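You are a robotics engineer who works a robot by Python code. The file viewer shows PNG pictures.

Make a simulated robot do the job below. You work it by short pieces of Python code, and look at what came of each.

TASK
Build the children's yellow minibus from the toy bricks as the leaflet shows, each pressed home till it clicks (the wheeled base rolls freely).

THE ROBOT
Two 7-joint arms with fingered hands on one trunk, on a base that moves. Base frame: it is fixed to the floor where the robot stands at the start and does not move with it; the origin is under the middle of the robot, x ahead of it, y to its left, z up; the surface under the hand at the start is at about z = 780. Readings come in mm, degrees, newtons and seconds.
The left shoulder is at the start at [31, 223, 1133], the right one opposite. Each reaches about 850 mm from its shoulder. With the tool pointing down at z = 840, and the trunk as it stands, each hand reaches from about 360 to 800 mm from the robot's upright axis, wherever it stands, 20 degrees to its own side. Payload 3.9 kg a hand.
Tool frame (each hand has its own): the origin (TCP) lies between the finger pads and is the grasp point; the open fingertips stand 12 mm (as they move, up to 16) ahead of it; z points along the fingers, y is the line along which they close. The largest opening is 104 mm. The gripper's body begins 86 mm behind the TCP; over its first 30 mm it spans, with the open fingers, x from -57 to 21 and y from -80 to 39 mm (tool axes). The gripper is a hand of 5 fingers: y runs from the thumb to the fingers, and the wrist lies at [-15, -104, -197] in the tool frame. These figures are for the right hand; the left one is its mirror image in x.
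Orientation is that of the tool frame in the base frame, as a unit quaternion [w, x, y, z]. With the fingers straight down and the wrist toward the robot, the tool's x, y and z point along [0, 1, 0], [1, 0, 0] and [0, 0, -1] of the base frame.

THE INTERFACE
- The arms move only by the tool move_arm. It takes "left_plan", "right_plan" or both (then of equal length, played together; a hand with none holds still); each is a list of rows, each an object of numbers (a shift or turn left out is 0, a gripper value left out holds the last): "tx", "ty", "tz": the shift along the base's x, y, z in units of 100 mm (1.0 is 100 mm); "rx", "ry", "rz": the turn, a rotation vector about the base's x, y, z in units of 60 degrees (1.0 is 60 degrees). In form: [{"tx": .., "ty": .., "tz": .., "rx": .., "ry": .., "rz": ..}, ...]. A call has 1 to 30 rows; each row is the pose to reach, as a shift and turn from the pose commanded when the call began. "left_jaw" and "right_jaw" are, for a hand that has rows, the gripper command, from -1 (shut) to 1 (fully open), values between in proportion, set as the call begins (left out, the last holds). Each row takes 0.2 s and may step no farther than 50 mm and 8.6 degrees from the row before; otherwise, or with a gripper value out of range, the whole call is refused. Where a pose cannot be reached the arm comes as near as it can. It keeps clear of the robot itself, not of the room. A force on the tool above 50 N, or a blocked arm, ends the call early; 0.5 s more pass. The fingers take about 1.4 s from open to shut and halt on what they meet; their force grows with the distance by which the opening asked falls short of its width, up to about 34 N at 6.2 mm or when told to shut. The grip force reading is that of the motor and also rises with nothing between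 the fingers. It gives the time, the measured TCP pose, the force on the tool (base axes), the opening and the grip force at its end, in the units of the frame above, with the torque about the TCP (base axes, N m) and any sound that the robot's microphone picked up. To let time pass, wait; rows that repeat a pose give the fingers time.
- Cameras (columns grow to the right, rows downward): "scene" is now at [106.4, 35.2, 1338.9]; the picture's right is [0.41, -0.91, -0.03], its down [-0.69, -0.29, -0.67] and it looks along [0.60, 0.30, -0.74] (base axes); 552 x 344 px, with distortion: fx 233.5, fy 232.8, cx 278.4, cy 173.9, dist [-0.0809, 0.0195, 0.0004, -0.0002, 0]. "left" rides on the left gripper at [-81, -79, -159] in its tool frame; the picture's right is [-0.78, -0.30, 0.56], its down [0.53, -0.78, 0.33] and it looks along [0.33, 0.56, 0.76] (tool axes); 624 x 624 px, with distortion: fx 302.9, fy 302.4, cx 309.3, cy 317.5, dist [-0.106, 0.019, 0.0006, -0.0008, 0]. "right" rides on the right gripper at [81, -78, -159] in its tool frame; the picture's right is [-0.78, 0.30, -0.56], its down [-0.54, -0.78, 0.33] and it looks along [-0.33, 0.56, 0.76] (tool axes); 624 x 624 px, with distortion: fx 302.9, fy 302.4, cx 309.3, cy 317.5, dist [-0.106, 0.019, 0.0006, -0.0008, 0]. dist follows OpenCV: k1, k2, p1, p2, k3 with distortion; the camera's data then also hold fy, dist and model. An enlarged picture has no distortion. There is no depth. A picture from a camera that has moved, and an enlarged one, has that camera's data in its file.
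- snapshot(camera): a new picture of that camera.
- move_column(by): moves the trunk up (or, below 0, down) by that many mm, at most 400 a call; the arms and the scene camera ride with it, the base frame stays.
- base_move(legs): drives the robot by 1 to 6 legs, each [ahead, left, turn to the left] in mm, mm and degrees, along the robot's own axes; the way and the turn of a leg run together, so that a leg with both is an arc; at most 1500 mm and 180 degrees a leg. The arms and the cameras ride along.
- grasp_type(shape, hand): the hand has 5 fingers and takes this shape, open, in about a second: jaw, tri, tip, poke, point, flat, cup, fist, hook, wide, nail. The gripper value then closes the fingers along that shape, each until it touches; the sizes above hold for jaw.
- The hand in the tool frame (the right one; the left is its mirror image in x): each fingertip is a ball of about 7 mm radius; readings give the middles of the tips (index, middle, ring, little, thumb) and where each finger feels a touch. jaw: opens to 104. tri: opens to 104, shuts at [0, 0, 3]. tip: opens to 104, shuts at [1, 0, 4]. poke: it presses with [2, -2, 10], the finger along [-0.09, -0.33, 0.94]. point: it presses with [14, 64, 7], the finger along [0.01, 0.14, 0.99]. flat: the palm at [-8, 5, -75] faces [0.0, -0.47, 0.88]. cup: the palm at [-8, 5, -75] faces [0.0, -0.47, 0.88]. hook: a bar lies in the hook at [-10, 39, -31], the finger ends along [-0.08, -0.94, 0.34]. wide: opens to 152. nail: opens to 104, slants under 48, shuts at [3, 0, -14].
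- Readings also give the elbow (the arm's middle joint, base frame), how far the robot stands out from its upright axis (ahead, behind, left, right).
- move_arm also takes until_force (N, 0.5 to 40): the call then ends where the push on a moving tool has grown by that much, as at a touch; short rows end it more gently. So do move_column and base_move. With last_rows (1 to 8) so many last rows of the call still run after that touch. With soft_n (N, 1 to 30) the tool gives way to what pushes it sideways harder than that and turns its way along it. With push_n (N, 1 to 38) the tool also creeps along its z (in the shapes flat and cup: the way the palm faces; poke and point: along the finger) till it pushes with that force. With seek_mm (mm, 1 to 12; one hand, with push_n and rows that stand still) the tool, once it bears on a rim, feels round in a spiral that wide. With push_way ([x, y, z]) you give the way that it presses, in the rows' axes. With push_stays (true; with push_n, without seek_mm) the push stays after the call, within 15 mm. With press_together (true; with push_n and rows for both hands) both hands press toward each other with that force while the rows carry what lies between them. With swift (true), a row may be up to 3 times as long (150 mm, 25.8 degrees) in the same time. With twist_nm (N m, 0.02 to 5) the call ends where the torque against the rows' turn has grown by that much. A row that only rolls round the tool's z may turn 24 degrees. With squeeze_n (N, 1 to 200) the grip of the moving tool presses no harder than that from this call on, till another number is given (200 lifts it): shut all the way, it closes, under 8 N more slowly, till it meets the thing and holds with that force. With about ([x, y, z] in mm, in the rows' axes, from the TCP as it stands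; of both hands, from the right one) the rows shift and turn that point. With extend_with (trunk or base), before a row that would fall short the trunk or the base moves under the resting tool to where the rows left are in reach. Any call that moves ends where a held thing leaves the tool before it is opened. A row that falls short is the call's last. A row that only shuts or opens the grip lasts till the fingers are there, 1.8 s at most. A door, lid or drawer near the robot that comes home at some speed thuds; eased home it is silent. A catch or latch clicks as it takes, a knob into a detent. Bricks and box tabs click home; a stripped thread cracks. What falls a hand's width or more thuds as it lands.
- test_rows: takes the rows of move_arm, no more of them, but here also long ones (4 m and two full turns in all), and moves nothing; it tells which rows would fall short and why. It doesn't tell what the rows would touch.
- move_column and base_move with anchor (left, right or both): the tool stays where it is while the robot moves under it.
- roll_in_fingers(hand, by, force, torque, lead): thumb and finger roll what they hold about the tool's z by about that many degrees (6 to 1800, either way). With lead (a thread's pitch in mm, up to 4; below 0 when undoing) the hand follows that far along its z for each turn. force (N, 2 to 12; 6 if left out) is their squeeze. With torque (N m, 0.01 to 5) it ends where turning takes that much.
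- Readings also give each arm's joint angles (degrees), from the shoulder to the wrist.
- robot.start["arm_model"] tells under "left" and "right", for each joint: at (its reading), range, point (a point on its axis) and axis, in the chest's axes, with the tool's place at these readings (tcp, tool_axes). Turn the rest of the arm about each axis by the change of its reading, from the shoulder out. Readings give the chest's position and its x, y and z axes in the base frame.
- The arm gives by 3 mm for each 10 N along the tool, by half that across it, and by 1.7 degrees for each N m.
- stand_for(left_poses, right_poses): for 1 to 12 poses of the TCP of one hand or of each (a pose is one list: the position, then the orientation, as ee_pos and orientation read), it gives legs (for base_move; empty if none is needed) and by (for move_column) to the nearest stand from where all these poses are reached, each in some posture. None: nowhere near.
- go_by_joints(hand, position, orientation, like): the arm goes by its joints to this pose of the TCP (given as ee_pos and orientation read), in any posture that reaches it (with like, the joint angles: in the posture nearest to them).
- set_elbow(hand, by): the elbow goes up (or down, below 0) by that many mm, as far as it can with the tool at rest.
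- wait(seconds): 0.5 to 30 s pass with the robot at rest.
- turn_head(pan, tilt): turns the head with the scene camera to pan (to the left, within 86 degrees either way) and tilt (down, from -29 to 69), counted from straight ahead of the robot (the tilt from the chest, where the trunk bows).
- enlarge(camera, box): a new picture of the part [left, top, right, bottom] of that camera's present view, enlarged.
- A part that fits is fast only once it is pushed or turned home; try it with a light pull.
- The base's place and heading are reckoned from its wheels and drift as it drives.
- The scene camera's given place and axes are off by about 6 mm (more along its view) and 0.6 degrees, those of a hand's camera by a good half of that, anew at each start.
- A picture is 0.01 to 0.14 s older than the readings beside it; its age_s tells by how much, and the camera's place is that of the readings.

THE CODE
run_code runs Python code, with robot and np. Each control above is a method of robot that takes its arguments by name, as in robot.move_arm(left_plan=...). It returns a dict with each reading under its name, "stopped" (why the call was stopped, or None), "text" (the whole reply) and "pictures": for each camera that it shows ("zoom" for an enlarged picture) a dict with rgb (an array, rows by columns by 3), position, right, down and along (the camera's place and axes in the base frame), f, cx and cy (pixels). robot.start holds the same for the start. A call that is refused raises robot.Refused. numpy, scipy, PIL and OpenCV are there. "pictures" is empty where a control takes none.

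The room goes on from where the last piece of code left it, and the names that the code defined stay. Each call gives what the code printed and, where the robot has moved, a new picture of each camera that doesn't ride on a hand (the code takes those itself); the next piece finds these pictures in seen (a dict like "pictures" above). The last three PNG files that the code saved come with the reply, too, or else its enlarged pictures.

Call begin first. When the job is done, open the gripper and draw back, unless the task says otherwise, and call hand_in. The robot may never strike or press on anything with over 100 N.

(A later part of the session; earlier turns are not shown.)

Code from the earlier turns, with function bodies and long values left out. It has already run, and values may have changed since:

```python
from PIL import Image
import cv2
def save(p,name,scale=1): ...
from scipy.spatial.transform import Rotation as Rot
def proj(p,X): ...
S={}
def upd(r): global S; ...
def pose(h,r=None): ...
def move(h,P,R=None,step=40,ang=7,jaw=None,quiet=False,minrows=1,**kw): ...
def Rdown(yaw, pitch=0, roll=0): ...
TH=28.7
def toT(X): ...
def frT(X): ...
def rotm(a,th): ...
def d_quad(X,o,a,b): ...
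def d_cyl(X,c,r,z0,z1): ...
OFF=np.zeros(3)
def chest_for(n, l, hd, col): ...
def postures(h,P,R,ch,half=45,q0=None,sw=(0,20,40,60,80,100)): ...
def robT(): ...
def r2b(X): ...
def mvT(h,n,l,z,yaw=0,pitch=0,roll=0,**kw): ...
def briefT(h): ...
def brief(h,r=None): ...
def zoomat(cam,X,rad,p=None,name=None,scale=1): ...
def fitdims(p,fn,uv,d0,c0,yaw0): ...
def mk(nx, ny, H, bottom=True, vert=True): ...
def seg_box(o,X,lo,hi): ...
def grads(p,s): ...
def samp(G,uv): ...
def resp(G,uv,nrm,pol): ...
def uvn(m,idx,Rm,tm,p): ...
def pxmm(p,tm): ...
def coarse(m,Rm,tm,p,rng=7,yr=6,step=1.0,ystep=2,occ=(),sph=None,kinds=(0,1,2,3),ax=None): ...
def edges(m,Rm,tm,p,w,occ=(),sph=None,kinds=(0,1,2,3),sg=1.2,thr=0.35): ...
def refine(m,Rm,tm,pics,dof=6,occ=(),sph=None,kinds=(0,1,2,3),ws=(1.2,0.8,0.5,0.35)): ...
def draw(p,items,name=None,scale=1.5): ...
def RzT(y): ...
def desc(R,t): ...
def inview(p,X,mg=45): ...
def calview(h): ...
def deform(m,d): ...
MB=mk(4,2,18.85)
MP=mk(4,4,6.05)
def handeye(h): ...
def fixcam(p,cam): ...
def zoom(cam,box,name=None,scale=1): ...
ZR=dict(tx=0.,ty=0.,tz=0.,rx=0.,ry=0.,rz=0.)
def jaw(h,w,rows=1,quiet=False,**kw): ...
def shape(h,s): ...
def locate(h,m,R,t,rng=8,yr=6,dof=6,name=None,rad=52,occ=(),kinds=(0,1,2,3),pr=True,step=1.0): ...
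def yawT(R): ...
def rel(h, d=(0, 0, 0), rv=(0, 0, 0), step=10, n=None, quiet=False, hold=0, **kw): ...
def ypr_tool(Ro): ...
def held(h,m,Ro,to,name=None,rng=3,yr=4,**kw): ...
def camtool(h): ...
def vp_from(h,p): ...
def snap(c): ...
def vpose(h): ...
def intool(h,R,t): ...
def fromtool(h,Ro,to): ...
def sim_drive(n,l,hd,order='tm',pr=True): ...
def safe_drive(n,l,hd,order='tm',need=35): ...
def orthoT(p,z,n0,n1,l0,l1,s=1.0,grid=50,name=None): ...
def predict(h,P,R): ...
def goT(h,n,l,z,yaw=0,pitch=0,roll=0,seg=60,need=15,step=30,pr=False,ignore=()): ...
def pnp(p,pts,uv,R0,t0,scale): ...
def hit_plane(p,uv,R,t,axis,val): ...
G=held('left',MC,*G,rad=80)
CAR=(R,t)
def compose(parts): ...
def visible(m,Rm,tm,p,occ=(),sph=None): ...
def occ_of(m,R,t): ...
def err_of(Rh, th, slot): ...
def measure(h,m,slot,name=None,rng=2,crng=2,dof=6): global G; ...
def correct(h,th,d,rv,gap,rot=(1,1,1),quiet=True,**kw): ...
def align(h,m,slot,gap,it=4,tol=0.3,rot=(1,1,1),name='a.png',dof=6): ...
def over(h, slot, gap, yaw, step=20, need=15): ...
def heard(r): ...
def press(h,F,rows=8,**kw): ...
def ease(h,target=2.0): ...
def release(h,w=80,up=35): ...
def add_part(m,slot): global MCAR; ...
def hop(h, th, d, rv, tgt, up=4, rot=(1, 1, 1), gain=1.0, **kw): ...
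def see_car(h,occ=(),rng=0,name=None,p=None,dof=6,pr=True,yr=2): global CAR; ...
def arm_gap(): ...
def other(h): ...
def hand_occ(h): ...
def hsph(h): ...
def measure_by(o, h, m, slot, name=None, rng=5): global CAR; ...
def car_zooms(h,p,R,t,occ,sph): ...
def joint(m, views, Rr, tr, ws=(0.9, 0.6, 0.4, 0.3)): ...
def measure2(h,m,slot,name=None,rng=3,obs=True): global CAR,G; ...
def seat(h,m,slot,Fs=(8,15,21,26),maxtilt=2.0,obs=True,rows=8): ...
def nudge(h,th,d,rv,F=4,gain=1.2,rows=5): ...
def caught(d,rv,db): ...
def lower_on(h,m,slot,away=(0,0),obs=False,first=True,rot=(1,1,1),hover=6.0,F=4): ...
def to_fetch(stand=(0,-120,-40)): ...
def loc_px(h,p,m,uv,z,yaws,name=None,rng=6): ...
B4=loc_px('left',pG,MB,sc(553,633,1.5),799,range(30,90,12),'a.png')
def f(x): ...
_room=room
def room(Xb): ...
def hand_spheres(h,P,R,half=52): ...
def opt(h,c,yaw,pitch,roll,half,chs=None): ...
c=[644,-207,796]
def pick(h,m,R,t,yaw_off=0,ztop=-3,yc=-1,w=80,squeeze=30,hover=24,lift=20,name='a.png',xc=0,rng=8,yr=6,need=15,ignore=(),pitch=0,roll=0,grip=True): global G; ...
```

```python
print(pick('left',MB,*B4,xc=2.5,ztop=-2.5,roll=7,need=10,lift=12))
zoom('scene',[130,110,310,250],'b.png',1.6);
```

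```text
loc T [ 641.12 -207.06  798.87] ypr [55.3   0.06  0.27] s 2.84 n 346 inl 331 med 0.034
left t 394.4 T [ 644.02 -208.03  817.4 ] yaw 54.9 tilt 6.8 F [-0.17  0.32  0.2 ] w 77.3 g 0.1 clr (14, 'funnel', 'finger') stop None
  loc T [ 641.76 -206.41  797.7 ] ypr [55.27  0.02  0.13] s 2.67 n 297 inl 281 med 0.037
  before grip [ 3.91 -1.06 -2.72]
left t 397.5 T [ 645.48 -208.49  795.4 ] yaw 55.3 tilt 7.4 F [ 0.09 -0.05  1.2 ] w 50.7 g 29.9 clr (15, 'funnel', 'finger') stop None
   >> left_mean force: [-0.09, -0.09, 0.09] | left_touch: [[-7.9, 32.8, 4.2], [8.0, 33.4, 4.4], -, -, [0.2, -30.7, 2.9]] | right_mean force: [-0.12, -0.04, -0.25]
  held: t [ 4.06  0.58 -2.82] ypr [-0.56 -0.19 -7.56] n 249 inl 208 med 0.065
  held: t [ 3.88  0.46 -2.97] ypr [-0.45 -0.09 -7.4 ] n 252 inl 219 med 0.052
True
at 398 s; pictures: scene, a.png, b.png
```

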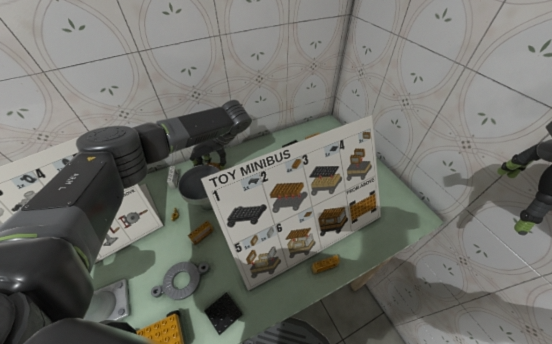

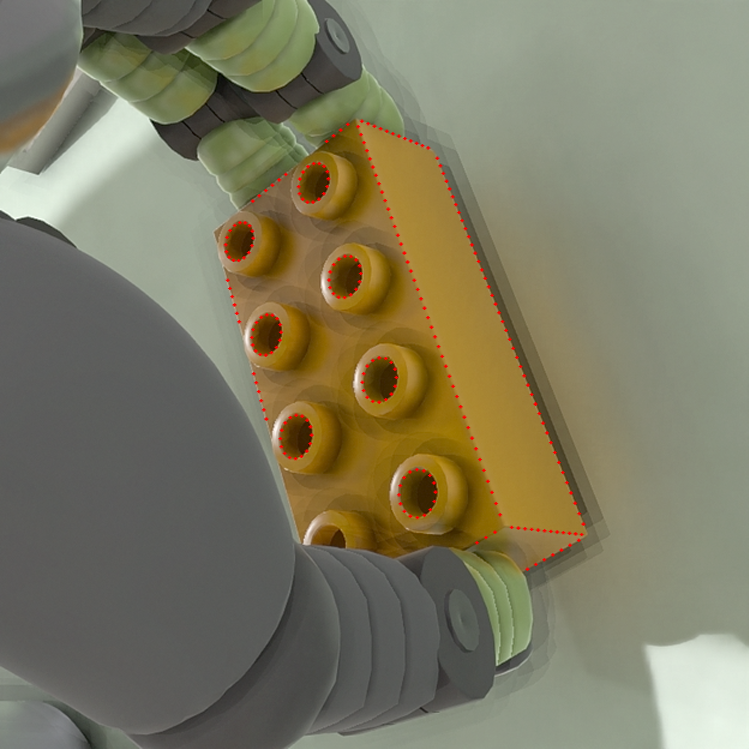

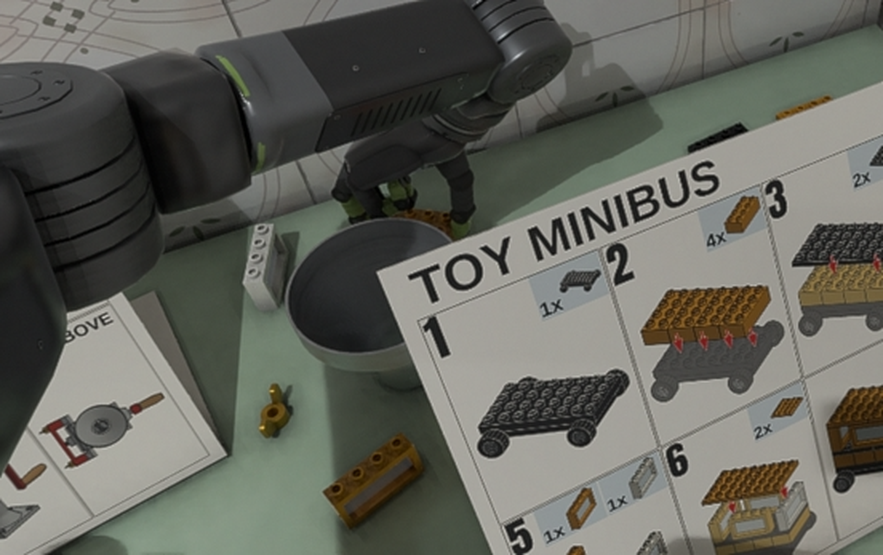

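```python
def to_build(m=None):
    global G
    r=upd(robot.move_column(by=float(S['trunk travel left (down, up)'][1]-24))); brief('left')
    ok=goT('left',560,-290,1180,-25,step=25) and goT('left',460,-237,1180,-40,step=25)
    if not ok: return False
    safe_drive(-240,10,0,'mt'); upd(robot.turn_head(pan=0,tilt=52))
    ok=goT('left',185,150,1150,0,step=25)
    r=upd(robot.move_column(by=-110)); brief('left')
    if m is not None: G=held('left',m,*G,name='a.png')
    return ok
ok=goT('left',644,-212,920,55,0,7,need=10,step=15) and goT('left',620,-270,1000,10,0,0,step=20) and goT('left',590,-300,1060,-15,step=25)
if ok: to_build(MB)
```

```text
left t 400.9 T [ 646.88 -213.01  920.2 ] yaw 54.9 tilt 6.9 F [-0.25  0.37 -0.8 ] w 50.5 g 29.5 clr (27, 'wall', 'cam') stop None
   >> left_touch: [[-8.1, 33.4, 3.7], [7.8, 33.2, 3.6], -, -, [-0.5, -31.0, 3.8]]
left t 403.5 T [ 619.56 -271.03  998.8 ] yaw 10.4 tilt 0.0 F [-0.66 -0.78  0.4 ] w 49.9 g 29.3 clr (62, 'wall', 'finger') stop None
   >> left_touch: [[-10.0, 32.9, 4.5], [8.6, 33.0, 3.9], -, -, [0.3, -30.7, 3.0]]
left t 405.3 T [ 588.37 -298.64 1062.1 ] yaw -14.9 tilt 0.0 F [ 0.27  0.08 -0.1 ] w 49.8 g 30.1 clr (92, 'wall', 'finger') stop None
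   >> left_touch: [[-8.9, 32.8, 4.5], [8.7, 32.2, 3.9], -, -, [-0.5, -31.2, 3.1]]
left t 406.8 T [ 590.23 -299.2  1132.  ] yaw -14.9 tilt 0.3 F [-0.64 -0.33 -0.9 ] w 49.6 g 30.3 clr (91, 'wall', 'finger') stop None
   >> left_touch: [[-8.8, 32.1, 4.2], [8.1, 32.4, 4.0], -, -, [0.6, -30.8, 3.1]]
left t 407.8 T [ 558.19 -287.13 1180.9 ] yaw -25.2 tilt 0.1 F [-0.25  0.59  0.1 ] w 50.2 g 29.9 clr (124, 'wall', 'finger') stop None
   >> left_touch: [[-8.7, 32.4, 4.4], [8.9, 31.7, 4.6], -, -, [-0.9, -31.7, 2.7]]
left t 410.1 T [ 457.8  -235.82 1179.8 ] yaw -40.3 tilt 0.2 F [ 0.17  0.93 -0.8 ] w 50.2 g 30.5 clr (118, 'leaf', 'thumb') stop None
   >> left_touch: [[-8.3, 32.5, 4.3], [9.9, 32.2, 4.5], -, -, [-0.2, -30.4, 3.3]]
  sim {'left': (111, 'leaf', 'thumb'), 'right': (68, 'rwall', 'elbow')}
drive [[-268.9, -52.9, 0.0], [0.0, 0.0, 41.6]] -> [-232.56    7.73   -1.2 ] stop None out [484.0, 319.0, 556.0, 598.0]
left t 417.0 T [ 184.2   150.08 1150.1 ] yaw 0.1 tilt 0.1 F [ 0.49  0.07 -0.6 ] w 50.0 g 30.0 clr (139, 'mill', 'finger') stop None
   >> left_touch: [[-7.6, 31.7, 4.5], [9.2, 32.4, 4.0], -, -, [1.2, -30.5, 3.0]]
left t 418.9 T [ 184.37  152.27 1042.9 ] yaw 0.1 tilt 0.2 F [-0.67  0.02  0.3 ] w 50.0 g 31.1 clr (73, 'mill', 'finger') stop None
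   >> left_touch: [[-7.4, 31.8, 4.1], [9.3, 32.3, 4.1], -, -, [0.4, -31.4, 3.0]]
  held: t [ 4.32  0.19 -2.91] ypr [-0.63 -0.15 -7.18] n 252 inl 245 med 0.037
at 419 s; pictures: scene, a.png
```

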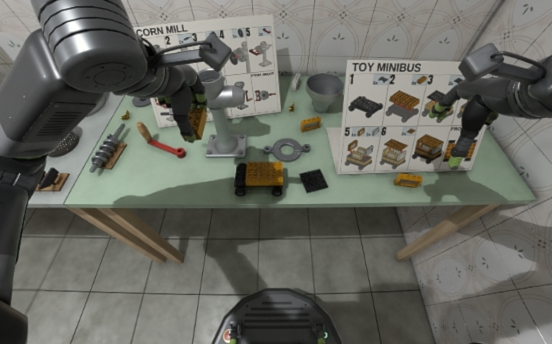

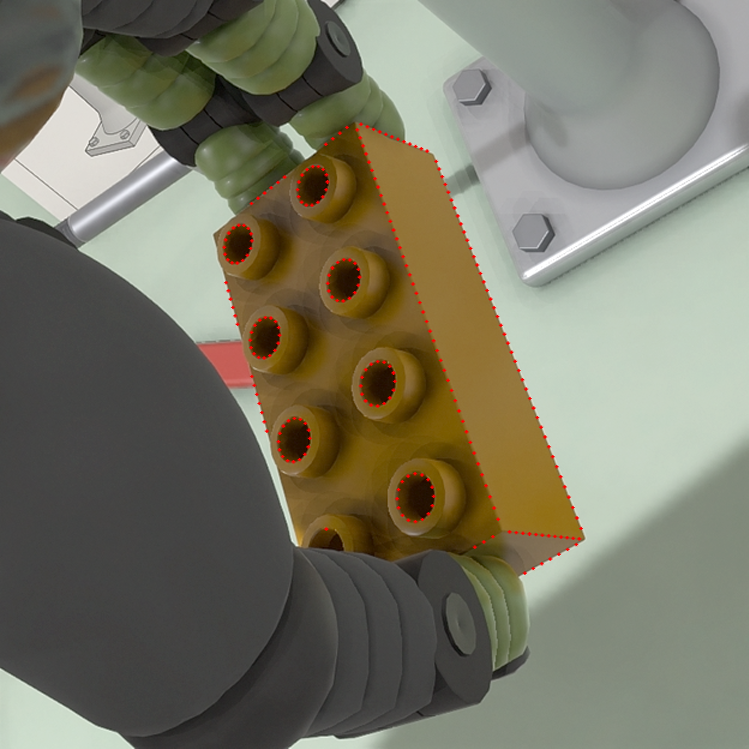

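```python
def put_down(h,m,n,l,yaw,w=80,up=30,need=15):
    # sets the held part flat on the table, the hand's yaw near 'yaw'
    global G
    Rt=Rdown(yaw+TH); Ro=Rt@G[0]; Rflat=rotm([0,0,1],np.arctan2(Ro[1,0],Ro[0,0])); Rn=Rflat@G[0].T
    tt=frT([n,l,780+m['H']+0.3+14]); P=tt-Rn@G[1]
    c,e,q=predict(h,P,Rn); assert c[0][0]>=need,c
    move(h,P,Rn,step=15,quiet=True)
    rel(h,(0,0,-20),step=2,until_force=3,quiet=True)
    G=held(h,m,*G); Rw,tw=fromtool(h,*G); jaw(h,w,quiet=True); print(heard(S)); rel(h,(0,0,up),step=8,quiet=True)
    return RzT(yawT(Rw)),tw
goT('left',175,240,900,0,step=25); goT('left',205,260,850,0,step=20)
B4=put_down('left',MB,210,260,0)
print(pick('left',MB,*B4,xc=2.5,ztop=-2.5))
```

```text
left t 422.5 T [174.94 238.95 901.4 ] yaw -0.5 tilt 0.1 F [0.36 0.03 1.  ] w 49.9 g 29.8 clr (56, 'mill', 'finger') stop None
   >> left_touch: [[-7.6, 32.0, 4.0], [8.8, 32.5, 4.0], -, -, [1.4, -30.8, 3.1]]
left t 424.2 T [204.36 258.52 849.  ] yaw -0.0 tilt 0.3 F [-0.38 -0.48  0.  ] w 49.9 g 30.0 clr (56, 'mill', 'hand') stop None
   >> left_touch: [[-7.8, 31.5, 4.2], [8.8, 33.7, 4.0], -, -, [1.3, -30.8, 2.8]]
left t 427.6 T [209.97 256.7  796.4 ] yaw -0.0 tilt 7.3 F [ 0.35 -0.19  0.5 ] w 49.9 g 30.0 clr (82, 'mill', 'hand') stop stopped in row 10 (left hand): the force on the tool changed by as much as was asked; the commanded pose now lies on the row's line, as far along as the tool got
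   >> left_touch: [[-7.4, 32.7, 4.0], [8.7, 33.2, 3.6], -, -, [1.6, -31.1, 3.2]]
  held: t [ 4.37  0.08 -2.94] ypr [-0.65 -0.34 -7.59] n 246 inl 226 med 0.045
[]
  loc T [209.19 260.76 798.09] ypr [-0.86  0.03 -0.14] s 2.77 n 310 inl 299 med 0.036
left t 431.2 T [207.69 260.24 818.4 ] yaw -1.1 tilt 0.4 F [-0.76  0.07  0.7 ] w 79.2 g 0.1 clr (68, 'mill', 'hand') stop None
  loc T [208.79 259.05 798.8 ] ypr [-0.92 -0.05 -0.11] s 2.88 n 324 inl 321 med 0.03
  before grip [ 3.45 -0.78 -4.  ]
left t 435.3 T [209.19 255.08 795.8 ] yaw -0.8 tilt 0.1 F [-0.06 -0.53  1.4 ] w 50.7 g 30.3 clr (85, 'mill', 'hand') stop None
   >> left_mean force: [-0.05, -0.02, 0.07] | left_touch: [[-9.0, 32.3, 4.2], [8.3, 33.2, 3.7], -, -, [-0.3, -31.3, 3.8]] | right_mean force: [0.02, 0.08, 0.12]
  held: t [ 4.3   0.24 -3.31] ypr [-0.49 -0.61 -0.05] n 248 inl 232 med 0.033
  held: t [ 4.14  0.14 -3.67] ypr [-0.05 -0.34  0.03] n 249 inl 237 med 0.033
True
at 436 s; pictures: scene, a.png
```

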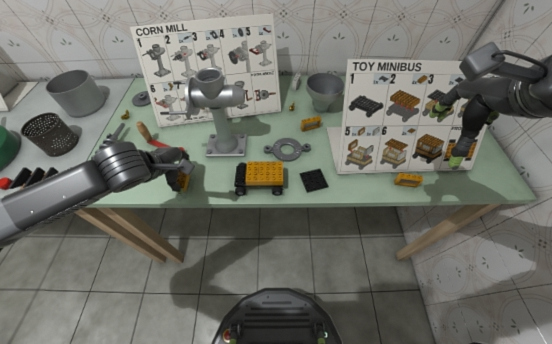

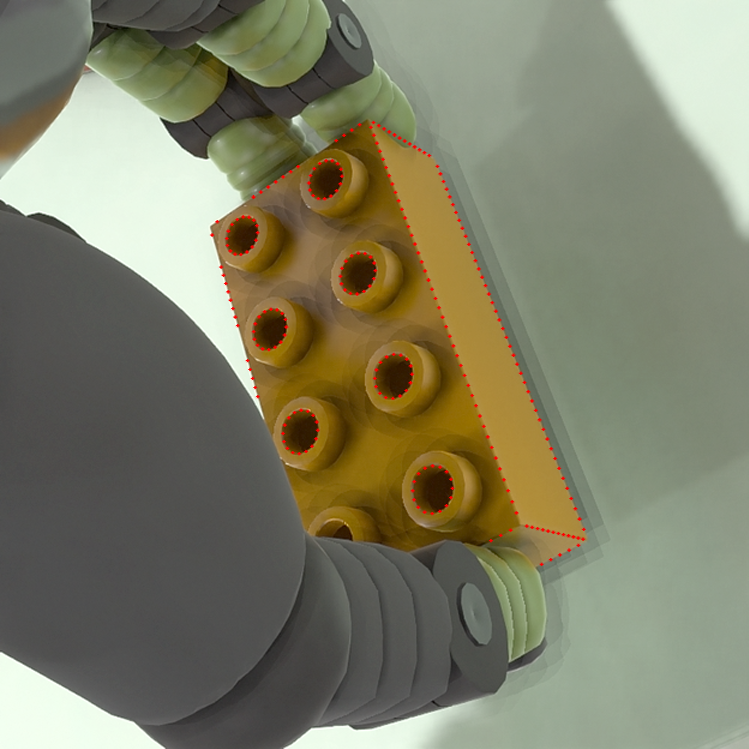

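```python
B4=put_down('left',MB,210,260,0)
print(pick('left',MB,*B4,xc=0.3,ztop=-2.5))
```

```text
left t 439.5 T [209.62 254.61 795.5 ] yaw -0.1 tilt 0.5 F [ 0.51  0.52 -0.2 ] w 50.2 g 30.4 clr (85, 'mill', 'hand') stop stopped in row 10 (left hand): the force on the tool changed by as much as was asked; the commanded pose now lies on the row's line, as far along as the tool got
   >> left_touch: [[-9.6, 33.1, 4.3], [9.2, 32.8, 4.1], -, -, [0.4, -31.4, 2.3]]
  held: t [ 4.38  0.2  -3.38] ypr [-0.14 -0.57  0.04] n 246 inl 231 med 0.035
[]
  loc T [209.36 261.63 797.63] ypr [ 0.11 -0.04  0.  ] s 2.86 n 326 inl 319 med 0.033
left t 442.8 T [211.93 260.08 820.9 ] yaw 0.4 tilt 0.1 F [-0.33 -0.39 -0.5 ] w 78.7 g 0.0 clr (66, 'mill', 'hand') stop None
  loc T [209.95 258.93 799.32] ypr [ 0.    0.   -0.04] s 3.05 n 326 inl 317 med 0.031
  before grip [-0.81 -0.04 -3.74]
left t 446.4 T [210.96 259.13 795.7 ] yaw -0.2 tilt 0.1 F [-0.89  0.26  0.6 ] w 51.1 g 29.8 clr (84, 'mill', 'hand') stop None
   >> left_mean force: [0.09, -0.02, 0.06] | left_touch: [[-8.8, 33.1, 4.6], [9.1, 33.3, 4.4], -, -, [-0.4, -30.1, 2.6]] | right_mean force: [-0.09, 0.07, -0.08]
  held: t [ 0.94  0.92 -2.23] ypr [-0.38 -0.61  0.36] n 273 inl 253 med 0.037
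  held: t [ 0.65  0.72 -2.58] ypr [-0.15 -0.43  0.75] n 272 inl 258 med 0.031
True
at 447 s; pictures: scene, a.png
```

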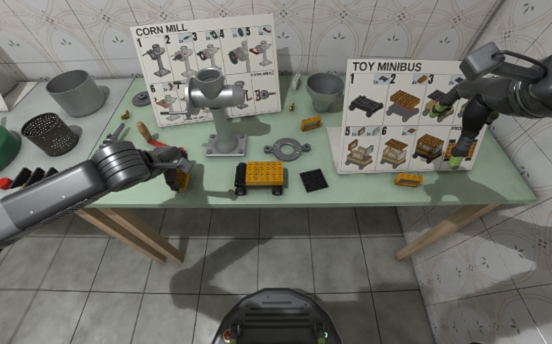

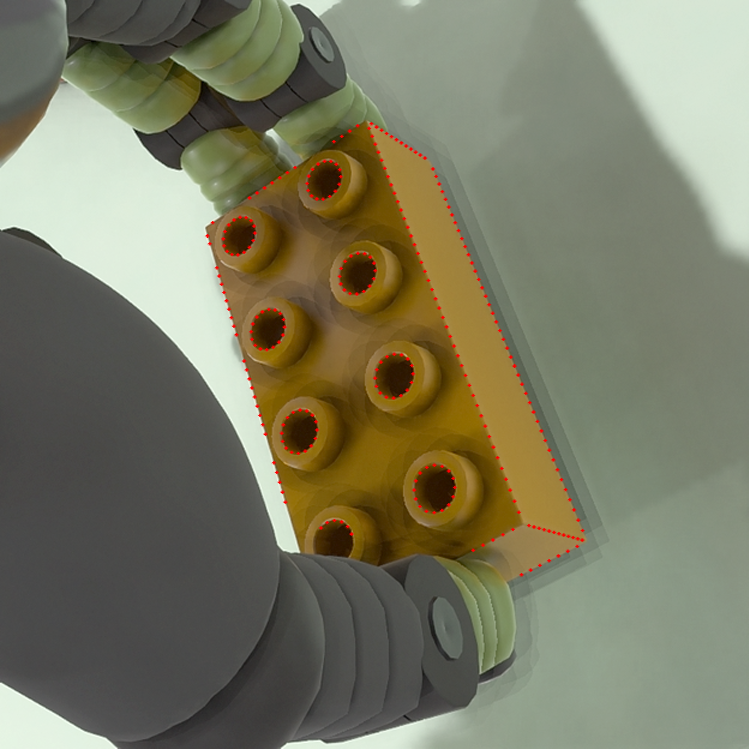

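```python
slot=np.array([-48,0,19.2,90.])
goT('left',195,200,870,0,step=20); goT('left',200,130,880,0,step=20)
R,t,i=see_car('left',[occ_of(MB,*fromtool('left',*G))],rng=7,name='b.png')
if i['inl']>0.8*i['n']:
    over('left',slot+[-2.5,0,0,0],30,0)
    print(lower_on('left',MB,slot,away=(-1,0)))
```

```text
left t 449.5 T [196.24 199.35 868.8 ] yaw -0.1 tilt 0.3 F [0.6  0.47 0.2 ] w 50.6 g 29.9 clr (50, 'mill', 'finger') stop None
   >> left_touch: [[-8.2, 33.6, 4.4], [8.7, 32.3, 4.1], -, -, [-0.4, -30.5, 2.6]]
left t 451.4 T [200.39 129.25 878.2 ] yaw 0.6 tilt 0.1 F [-0.36 -0.03 -0.7 ] w 50.6 g 30.4 clr (55, 'mill', 'finger') stop None
   >> left_touch: [[-8.1, 33.3, 4.1], [9.1, 33.0, 4.1], -, -, [-0.4, -30.7, 3.3]]
  car T [220.3   52.48 811.73] ypr [-90.85   0.11  -0.04] n 1651 inl 1418 med 0.058
left t 452.7 T [220.37 100.98 860.1 ] yaw -1.1 tilt 0.4 F [-0.51 -0.52 -0.1 ] w 50.6 g 29.8 clr (52, 'mill', 'finger') stop None
   >> left_touch: [[-7.5, 32.4, 4.1], [9.4, 32.8, 4.8], -, -, [-0.2, -30.0, 2.8]]
  err bottom xy [-3.    0.51] gap 31.49 rot [ 0.22  0.24 -0.35] | [[[258, 270], [1449, 1588]]] | car T [221.17  51.78 810.88] ypr [-90.96   0.12  -0.02] | G [ 0.56  0.68 -2.67]
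  err bottom xy [-2.65 -0.05] gap 11.77 rot [-0.34  0.4   0.03] | [[[238, 252], [1296, 1458]]] | car T [220.87  52.43 811.41] ypr [-90.78   0.08   0.06] | G [ 0.53  0.8  -2.57]
  err bottom xy [-0.75 -0.8 ] gap 6.27 rot [0.12 0.04 0.09] | [[[195, 204], [1263, 1431]]] | car T [220.16  52.31 811.17] ypr [-90.9    0.06  -0.08] | G [ 0.53  0.82 -2.55]
  err bottom xy [-1.02  0.11] gap 5.24 rot [0.11 0.09 0.12] | [[[192, 200], [1254, 1427]]] | car T [221.16  52.04 811.34] ypr [-90.86   0.11   0.05] | G [ 0.54  0.82 -2.54]
  err bottom xy [0.09 0.34] gap 5.28 rot [ 0.02 -0.32 -0.41] | [[[177, 195], [1251, 1392]]] | car T [220.61  51.44 811.63] ypr [-90.87   0.09   0.07] | G [ 0.49  0.78 -2.61]
left t 460.7 T [219.93  98.94 832.2 ] yaw -1.1 tilt 1.0 F [ 0.21 -0.46  0.7 ] w 50.6 g 30.2 clr (60, 'mill', 'hand') stop stopped in row 6 (left hand): the force on the tool changed by as much as was asked; the commanded pose now lies on the row's line, as far along as the tool got
   >> left_touch: [[-9.5, 33.0, 3.4], [8.8, 33.6, 4.7], -, -, [0.4, -29.7, 2.4]]
  err bottom xy [ 0.23 -0.14] gap 3.67 rot [-0.06 -0.15  0.03] | [[[185, 210], [1207, 1370]]] | car T [220.78  51.39 810.59] ypr [-91.28   0.08   0.01] | G [ 0.36  0.68 -2.73]
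True
at 461 s; pictures: scene, b.png, a.png
```

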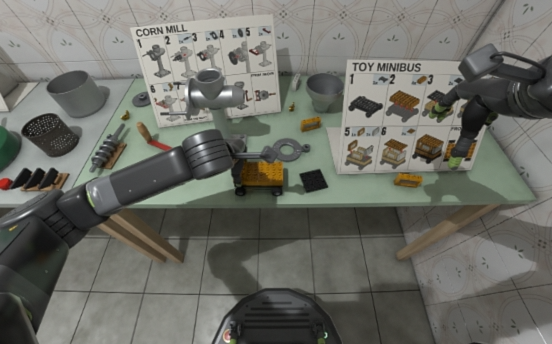

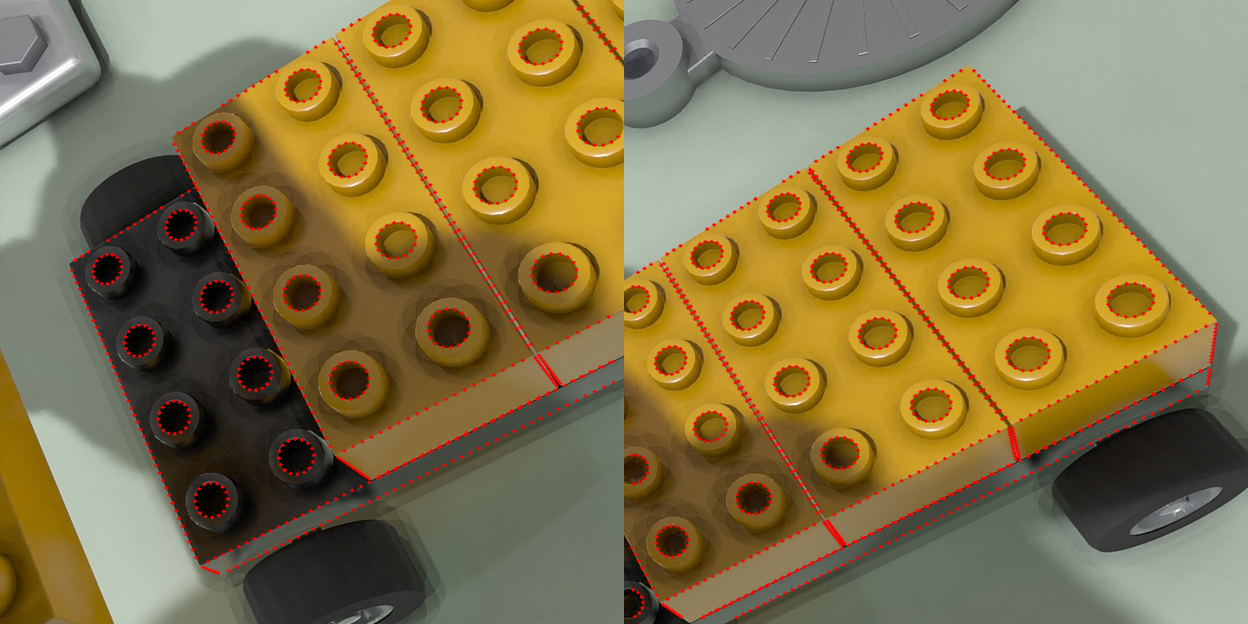

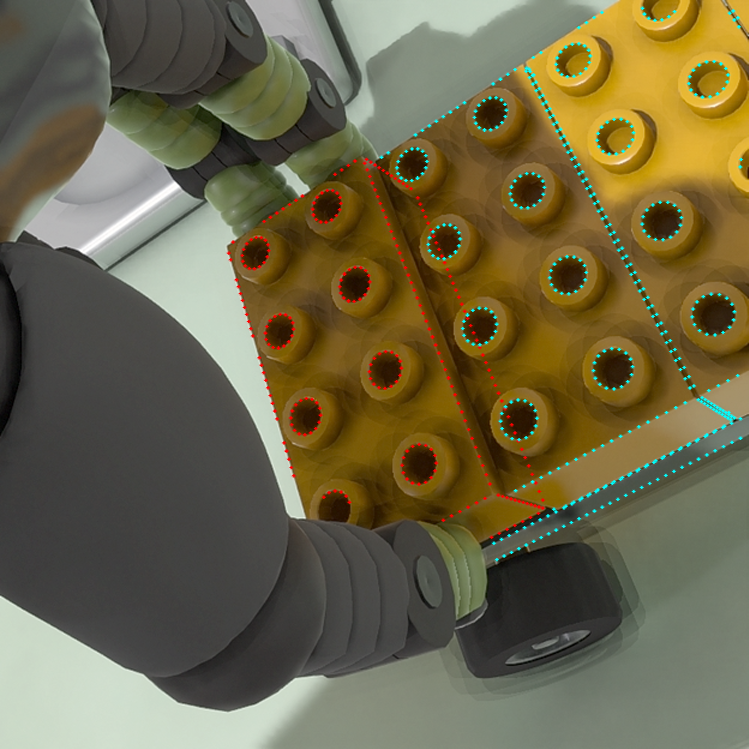

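```python
def seat(h,m,slot,Fs=(8,15,21,26),maxtilt=2.0,obs=True,rows=8,**kw):
    for F in Fs:
        r=press(h,F,rows,**kw); Rh,th,d,rv,db=measure2(h,m,slot,name='a.png',obs=obs)
        tilt=np.degrees(np.arccos(CAR[0][2,2]))
        if heard(r): return True
        if r['stopped'] or tilt>maxtilt or np.abs(db[:2]).max()>0.9: print('  pause: tilt',tilt); return False
    return False
ok=seat('left',MB,slot,Fs=(10,18,26,29,31),obs=False); print(ok)
if ok:
    release('left'); add_part(MB,slot); see_car('left',rng=5,name='b.png')
```

```text
press 10 F [-1.09 -0.07  8.79] tq [0.01 0.03 0.01] stop None []
  err bottom xy [ 0.26 -0.2 ] gap 3.35 rot [ 0.02 -0.21  0.1 ] | [[[192, 219], [1215, 1369]]] | car T [221.02  51.31 810.99] ypr [-91.21   0.06  -0.  ] | G [ 0.3   0.63 -3.43]
  press 18 F [-1.96 -0.11 15.88] tq [-0.01  0.06  0.07] stop None []
  err bottom xy [ 0.28 -0.15] gap 2.92 rot [ 0.26 -0.24  0.05] | [[[210, 219], [1205, 1356]]] | car T [220.06  50.45 811.54] ypr [-91.4    0.14  -0.01] | G [-0.06  0.3  -4.13]
  press 26 F [-2.37 -0.13 23.24] tq [0.02 0.06 0.04] stop None ['heard: click']
  err bottom xy [-0.13  0.26] gap -0.38 rot [ 0.16 -0.12 -0.12] | [[[204, 219], [1244, 1400]]] | car T [220.26  50.27 810.75] ypr [-91.32   0.11  -0.02] | G [ 0.36  0.48 -4.31]
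True
  eased to 2.54
[]
left t 473.1 T [219.93  98.94 860.1 ] yaw -1.2 tilt 1.0 F [-0.13  1.21  0.3 ] w 78.7 g 0.1 clr (53, 'mill', 'finger') stop None
  car T [218.9   51.91 811.25] ypr [-91.47  -0.01  -0.05] n 1692 inl 1556 med 0.055
at 473 s; pictures: scene, a.png, b.png
```

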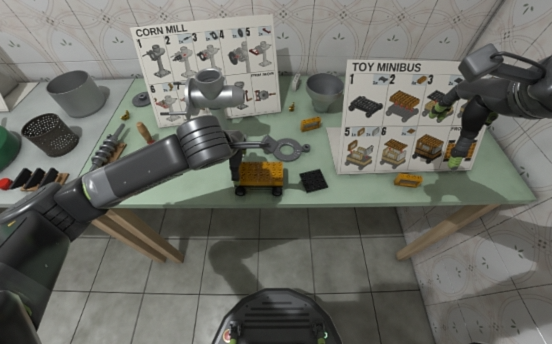

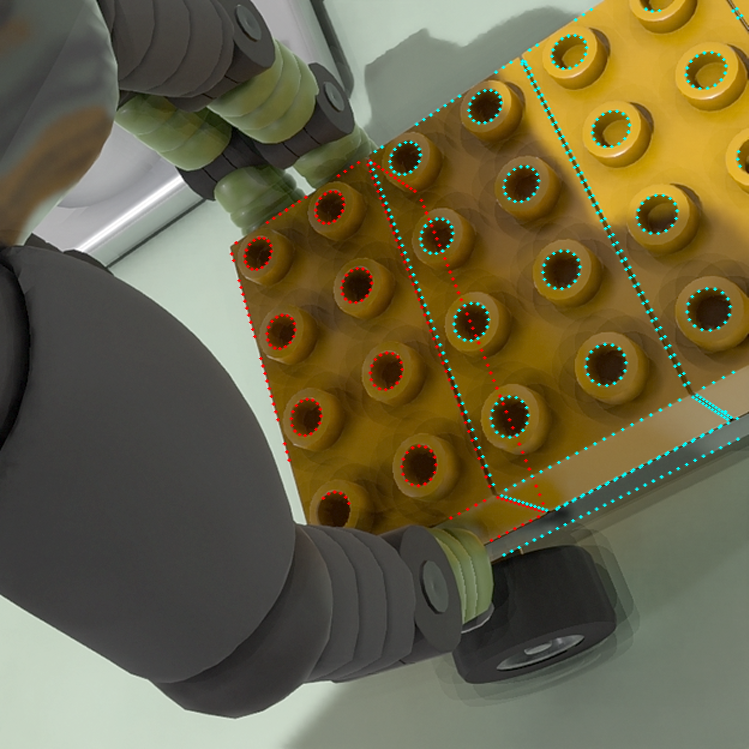

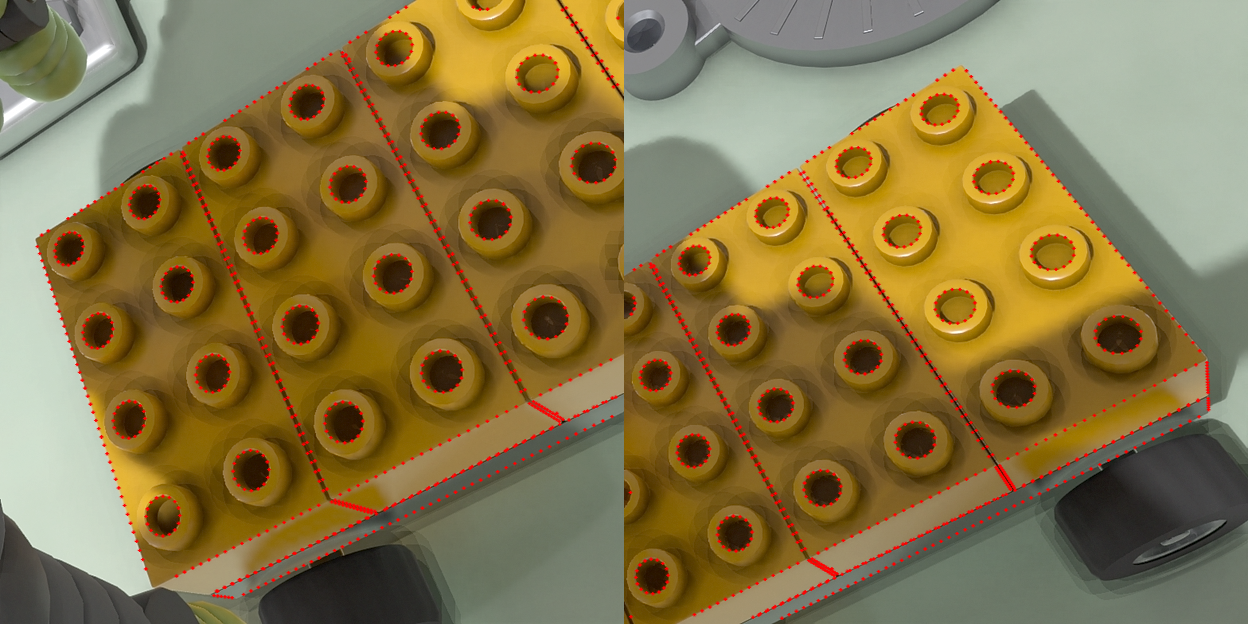

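```python
goT('left',205,20,890,5); goT('left',220,-96,850,15); print(arm_gap())
K1=(RzT(15),frT([221,-96,786]))
pick('left',MP,*K1,ztop=9,hover=20,grip=False)
r=rel('left',(0,0,-8),step=1,until_force=3)
R,t,i,z=locate('left',MP,*fromtool('left',G[0],G[1]-[0,0,3]),rng=4,yr=2,name='a.png'); G=intool('left',R,t); print(G[1],ypr_tool(G[0]))
```

```text
left t 474.8 T [205.91  19.4  890.  ] yaw 5.2 tilt 0.4 F [ 0.81  0.01 -0.1 ] w 78.7 g 0.1 clr (93, 'mill', 'finger') stop None
left t 477.6 T [218.89 -94.76 849.3 ] yaw 15.0 tilt 0.1 F [-0.51 -0.52 -0.5 ] w 78.7 g 0.0 clr (57, 'leaf', 'finger') stop None
(71, 'cam', 'finger')
  loc T [220.73 -99.2  785.93] ypr [14.56 -0.03  0.12] s 2.71 n 488 inl 467 med 0.038
left t 478.6 T [ 222.92 -100.5   815.7 ] yaw 14.9 tilt 0.3 F [0.42 0.34 0.3 ] w 78.7 g 0.1 clr (52, 'leaf', 'finger') stop None
  loc T [219.16 -98.44 785.34] ypr [14.57  0.02  0.25] s 3.00 n 440 inl 417 med 0.04
  before grip [ 0.14 -0.62  8.31]
left t 482.5 T [220.56 -99.2  792.  ] yaw 14.4 tilt 0.6 F [-0.05 -0.09  1.  ] w 78.7 g 0.1 clr (51, 'leaf', 'finger') stop stopped in row 7 (left hand): the force on the tool changed by as much as was asked; the commanded pose now lies on the row's line, as far along as the tool got
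   >> left_touch: [-, [13.5, 48.6, 12.0], -, -, -]
  loc T [218.99 -99.51 785.93] ypr [14.6  -0.04  0.18] s 3.05 n 399 inl 378 med 0.047
[-0.37 -1.11  5.62] [0.2  0.36 0.4 ]
at 482 s; pictures: scene, a.png
```

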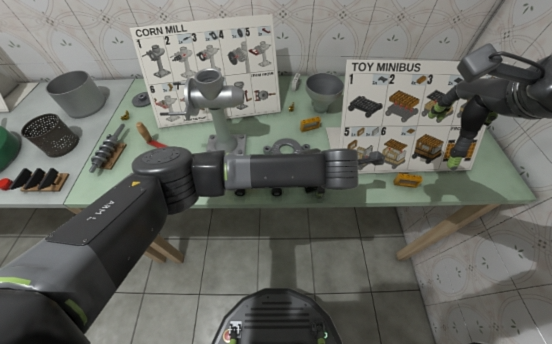

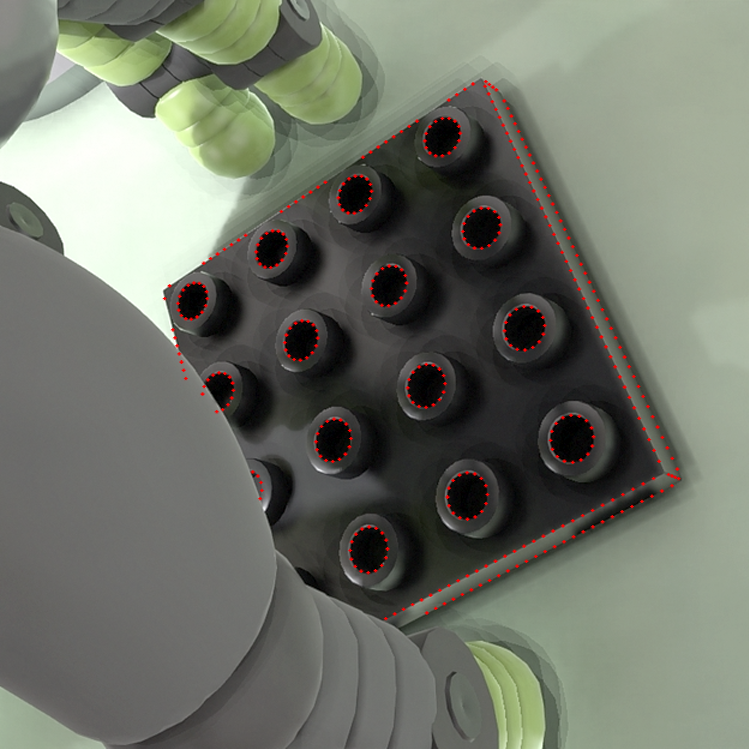

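```python
r=upd(robot.move_arm(left_plan=[ZR]*4,push_n=3)); brief('left')
r=upd(robot.move_arm(left_plan=[ZR]*10,left_jaw=-1.0,squeeze_n=10,push_n=3)); brief('left'); print(S['left_fingertips'])
G=held('left',MP,*G,name='a.png')
rel('left',(0,0,10),step=3); print(S['left_fingertips'])
G=held('left',MP,*G,name='b.png')
```

```text
left t 483.9 T [220.47 -99.16 792.  ] yaw 14.5 tilt 0.8 F [ 0.52 -0.51  3.6 ] w 78.8 g 0.2 clr (49, 'leaf', 'finger') stop None
   >> left_mean force: [0.15, 0.77, 2.55] | left_touch: [-, [11.7, 47.5, 11.1], -, -, -] | right_mean force: [0.09, -0.2, -0.12]
left t 486.1 T [218.16 -99.83 792.6 ] yaw 14.3 tilt 0.4 F [-0.02 -0.45  3.1 ] w 58.0 g 5.2 clr (48, 'leaf', 'finger') stop None
   >> left_mean force: [-0.12, 0.05, 3.36] | left_touch: [[-7.6, 31.0, 6.2], [8.8, 31.4, 6.3], -, -, [0.1, -32.0, 5.3]] | right_mean force: [0.21, 0.14, 0.15]
[[-8.3, 35.6, 3.9], [8.8, 35.6, 4.0], [25.1, -5.9, -61.3], [35.1, -8.1, -67.3], [-0.7, -36.6, 2.7]]
  held: t [-0.09 -1.09  6.62] ypr [-0.23  0.2   0.51] n 355 inl 330 med 0.043
left t 487.3 T [220.5  -99.51 800.7 ] yaw 14.5 tilt 0.4 F [-0.36 -0.03 -0.5 ] w 42.6 g 7.3 clr (47, 'leaf', 'finger') stop None
   >> left_touch: [[-9.3, 26.9, 10.9], [6.5, 29.1, 12.2], -, -, [1.6, -27.7, 10.9]]
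[[-8.2, 26.0, 3.0], [9.4, 28.4, 4.0], [25.1, -5.9, -61.3], [36.3, -6.8, -66.8], [-0.3, -25.8, 2.0]]
  held: t [-1.17 -3.43  7.24] ypr [-2.59 -1.    2.22] n 187 inl 141 med 0.063
at 487 s; pictures: scene, a.png, b.png
```

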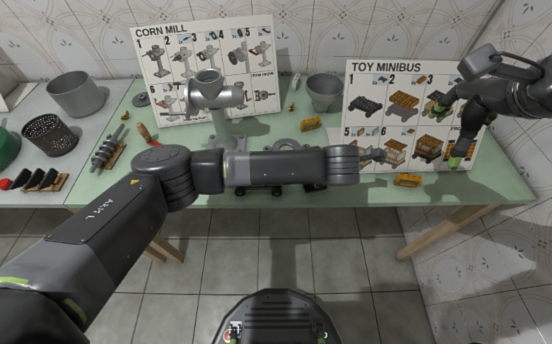

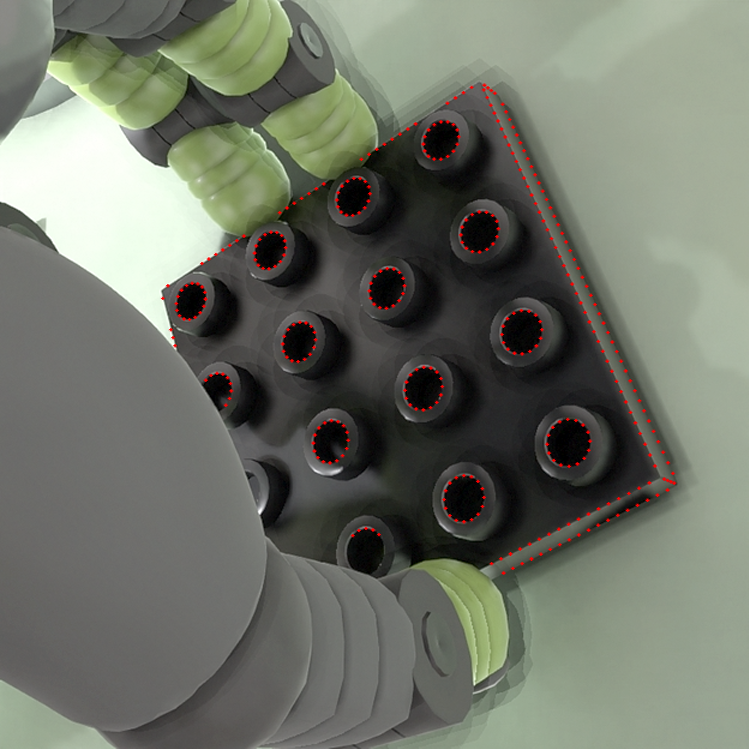

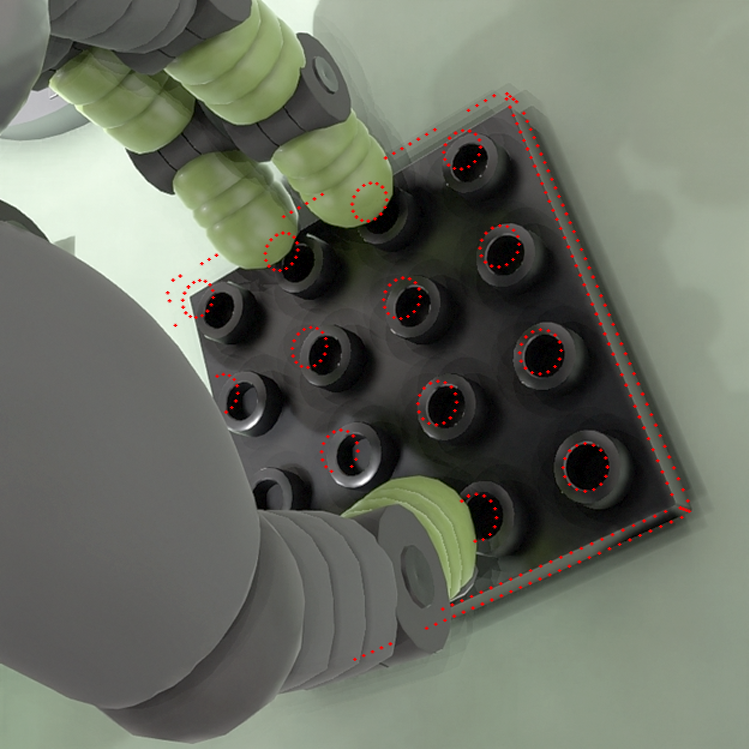

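```python
rel('left',(0,0,15),step=5,quiet=True); jaw('left',80,quiet=True); rel('left',(0,0,20),quiet=True)
R,t,i,z=locate('left',MP,RzT(14.6),frT([219,-99,786]),name='a.png'); K1=(R,t)
goT('left',170,-60,900,0); goT('left',120,60,1000,0)
shape('left','nail'); jaw('left',66)
goT('right',120,-230,1010,40); print(arm_gap())
```

```text
loc T [217.22 -96.93 785.05] ypr [10.84 -0.15  0.14] s 2.84 n 454 inl 435 med 0.042
left t 492.1 T [171.86 -59.66 902.5 ] yaw -0.3 tilt 0.3 F [ 0.22 -0.23  0.5 ] w 82.0 g 0.0 clr (105, 'leaf', 'finger') stop None
left t 495.0 T [120.84  60.16 997.1 ] yaw -0.3 tilt 0.3 F [ 1.1  -0.49  0.5 ] w 82.0 g 0.1 clr (147, 'mill', 'finger') stop None
left t 497.3 T [120.75  60.21 997.4 ] yaw -0.3 tilt 0.3 F [0.39 0.93 0.6 ] w 68.3 g 7.6 clr (151, 'mill', 'finger') stop None
   >> left_mean force: [0.05, -0.11, 0.18] | right_mean force: [0.1, -0.13, 0.13]
right t 500.8 T [ 120.03 -230.34 1010.2 ] yaw 40.3 tilt 0.2 F [-0.18  0.1   0.6 ] w 102.1 g 0.0 clr (151, 'rwall', 'elbow') stop None
(146, 'cam', 'cam')
at 501 s; pictures: scene, a.png
```

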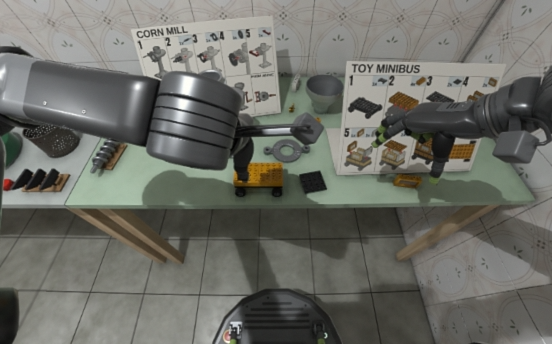

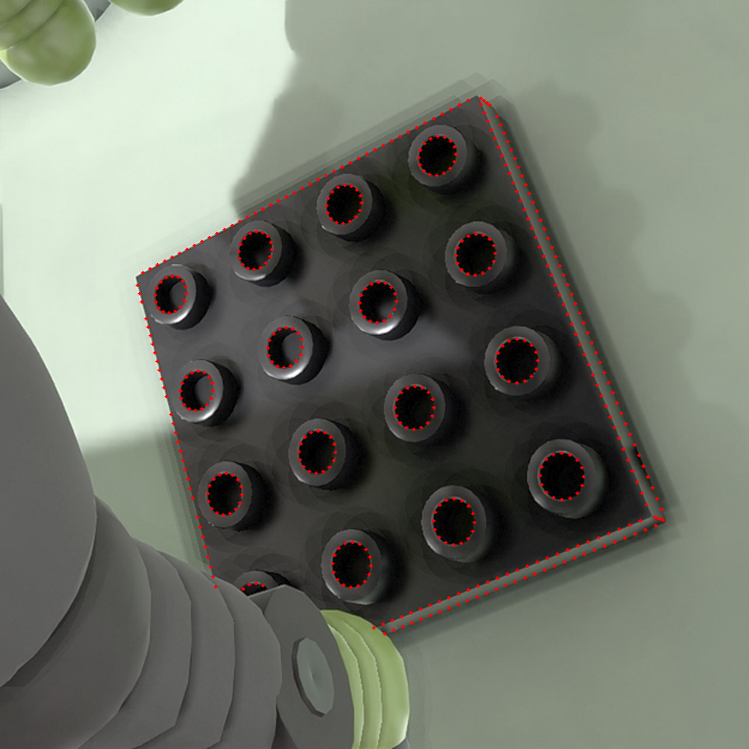

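```python
goT('right',135,-290,1050,-10)
goT('left',150,80,1100,-45); goT('left',150,20,1120,-90,0,-25); upd(robot.turn_head(pan=0,tilt=38))
P,R=pose('left'); print(toT(R[:,0]),toT(snap('scene')['position']-P))
ims=[]
for w in (76,66,58,46):
    jaw('left',w,quiet=True); p=snap('scene'); uv=proj(p,P+R@[0,0,-15])[0]
    z=zoom('scene',[int(uv[0]-46),int(uv[1]-29),int(uv[0]+46),int(uv[1]+29)]); im=np.ascontiguousarray((255*(z['rgb']/255.)**0.6).astype(np.uint8))
    cv2.putText(im,str(w),(10,30),0,1,(255,0,0),2); ims.append(im); print(w,S['left_fingertips'][0],S['left_fingertips'][4],S['left_gripper_force'])
Image.fromarray(np.vstack([np.hstack(ims[:2]),np.hstack(ims[2:])])).resize((1656,1044)).save('a.png')
```

```text
right t 504.2 T [ 134.22 -289.18 1049.1 ] yaw -10.2 tilt 0.2 F [-0.3  -0.97  0.5 ] w 102.1 g 0.0 clr (158, 'rwall', 'elbow') stop None
left t 506.8 T [ 148.63   78.24 1100.5 ] yaw -44.9 tilt 0.1 F [-0.42 -0.34  0.4 ] w 68.7 g 9.7 clr (162, 'mill', 'finger') stop None
left t 510.2 T [ 149.43   19.31 1120.9 ] yaw -89.9 tilt 24.8 F [-0.51 -0.52  0.  ] w 68.7 g 10.0 clr (189, 'mill', 'finger') stop None
[ 0.91  0.   -0.42] [-272.68  -12.03  236.5 ]
76 [0.8, 45.8, 3.6] [0.3, -45.5, 2.8] 0.1
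66 [0.7, 37.9, 0.2] [-0.1, -40.4, 1.1] 0.1
58 [0.1, 35.7, -7.1] [-1.3, -36.3, -6.2] 0.1
46 [-0.7, 29.6, -14.6] [-1.0, -30.1, -14.3] 0.1
at 516 s; pictures: scene, a.png
```

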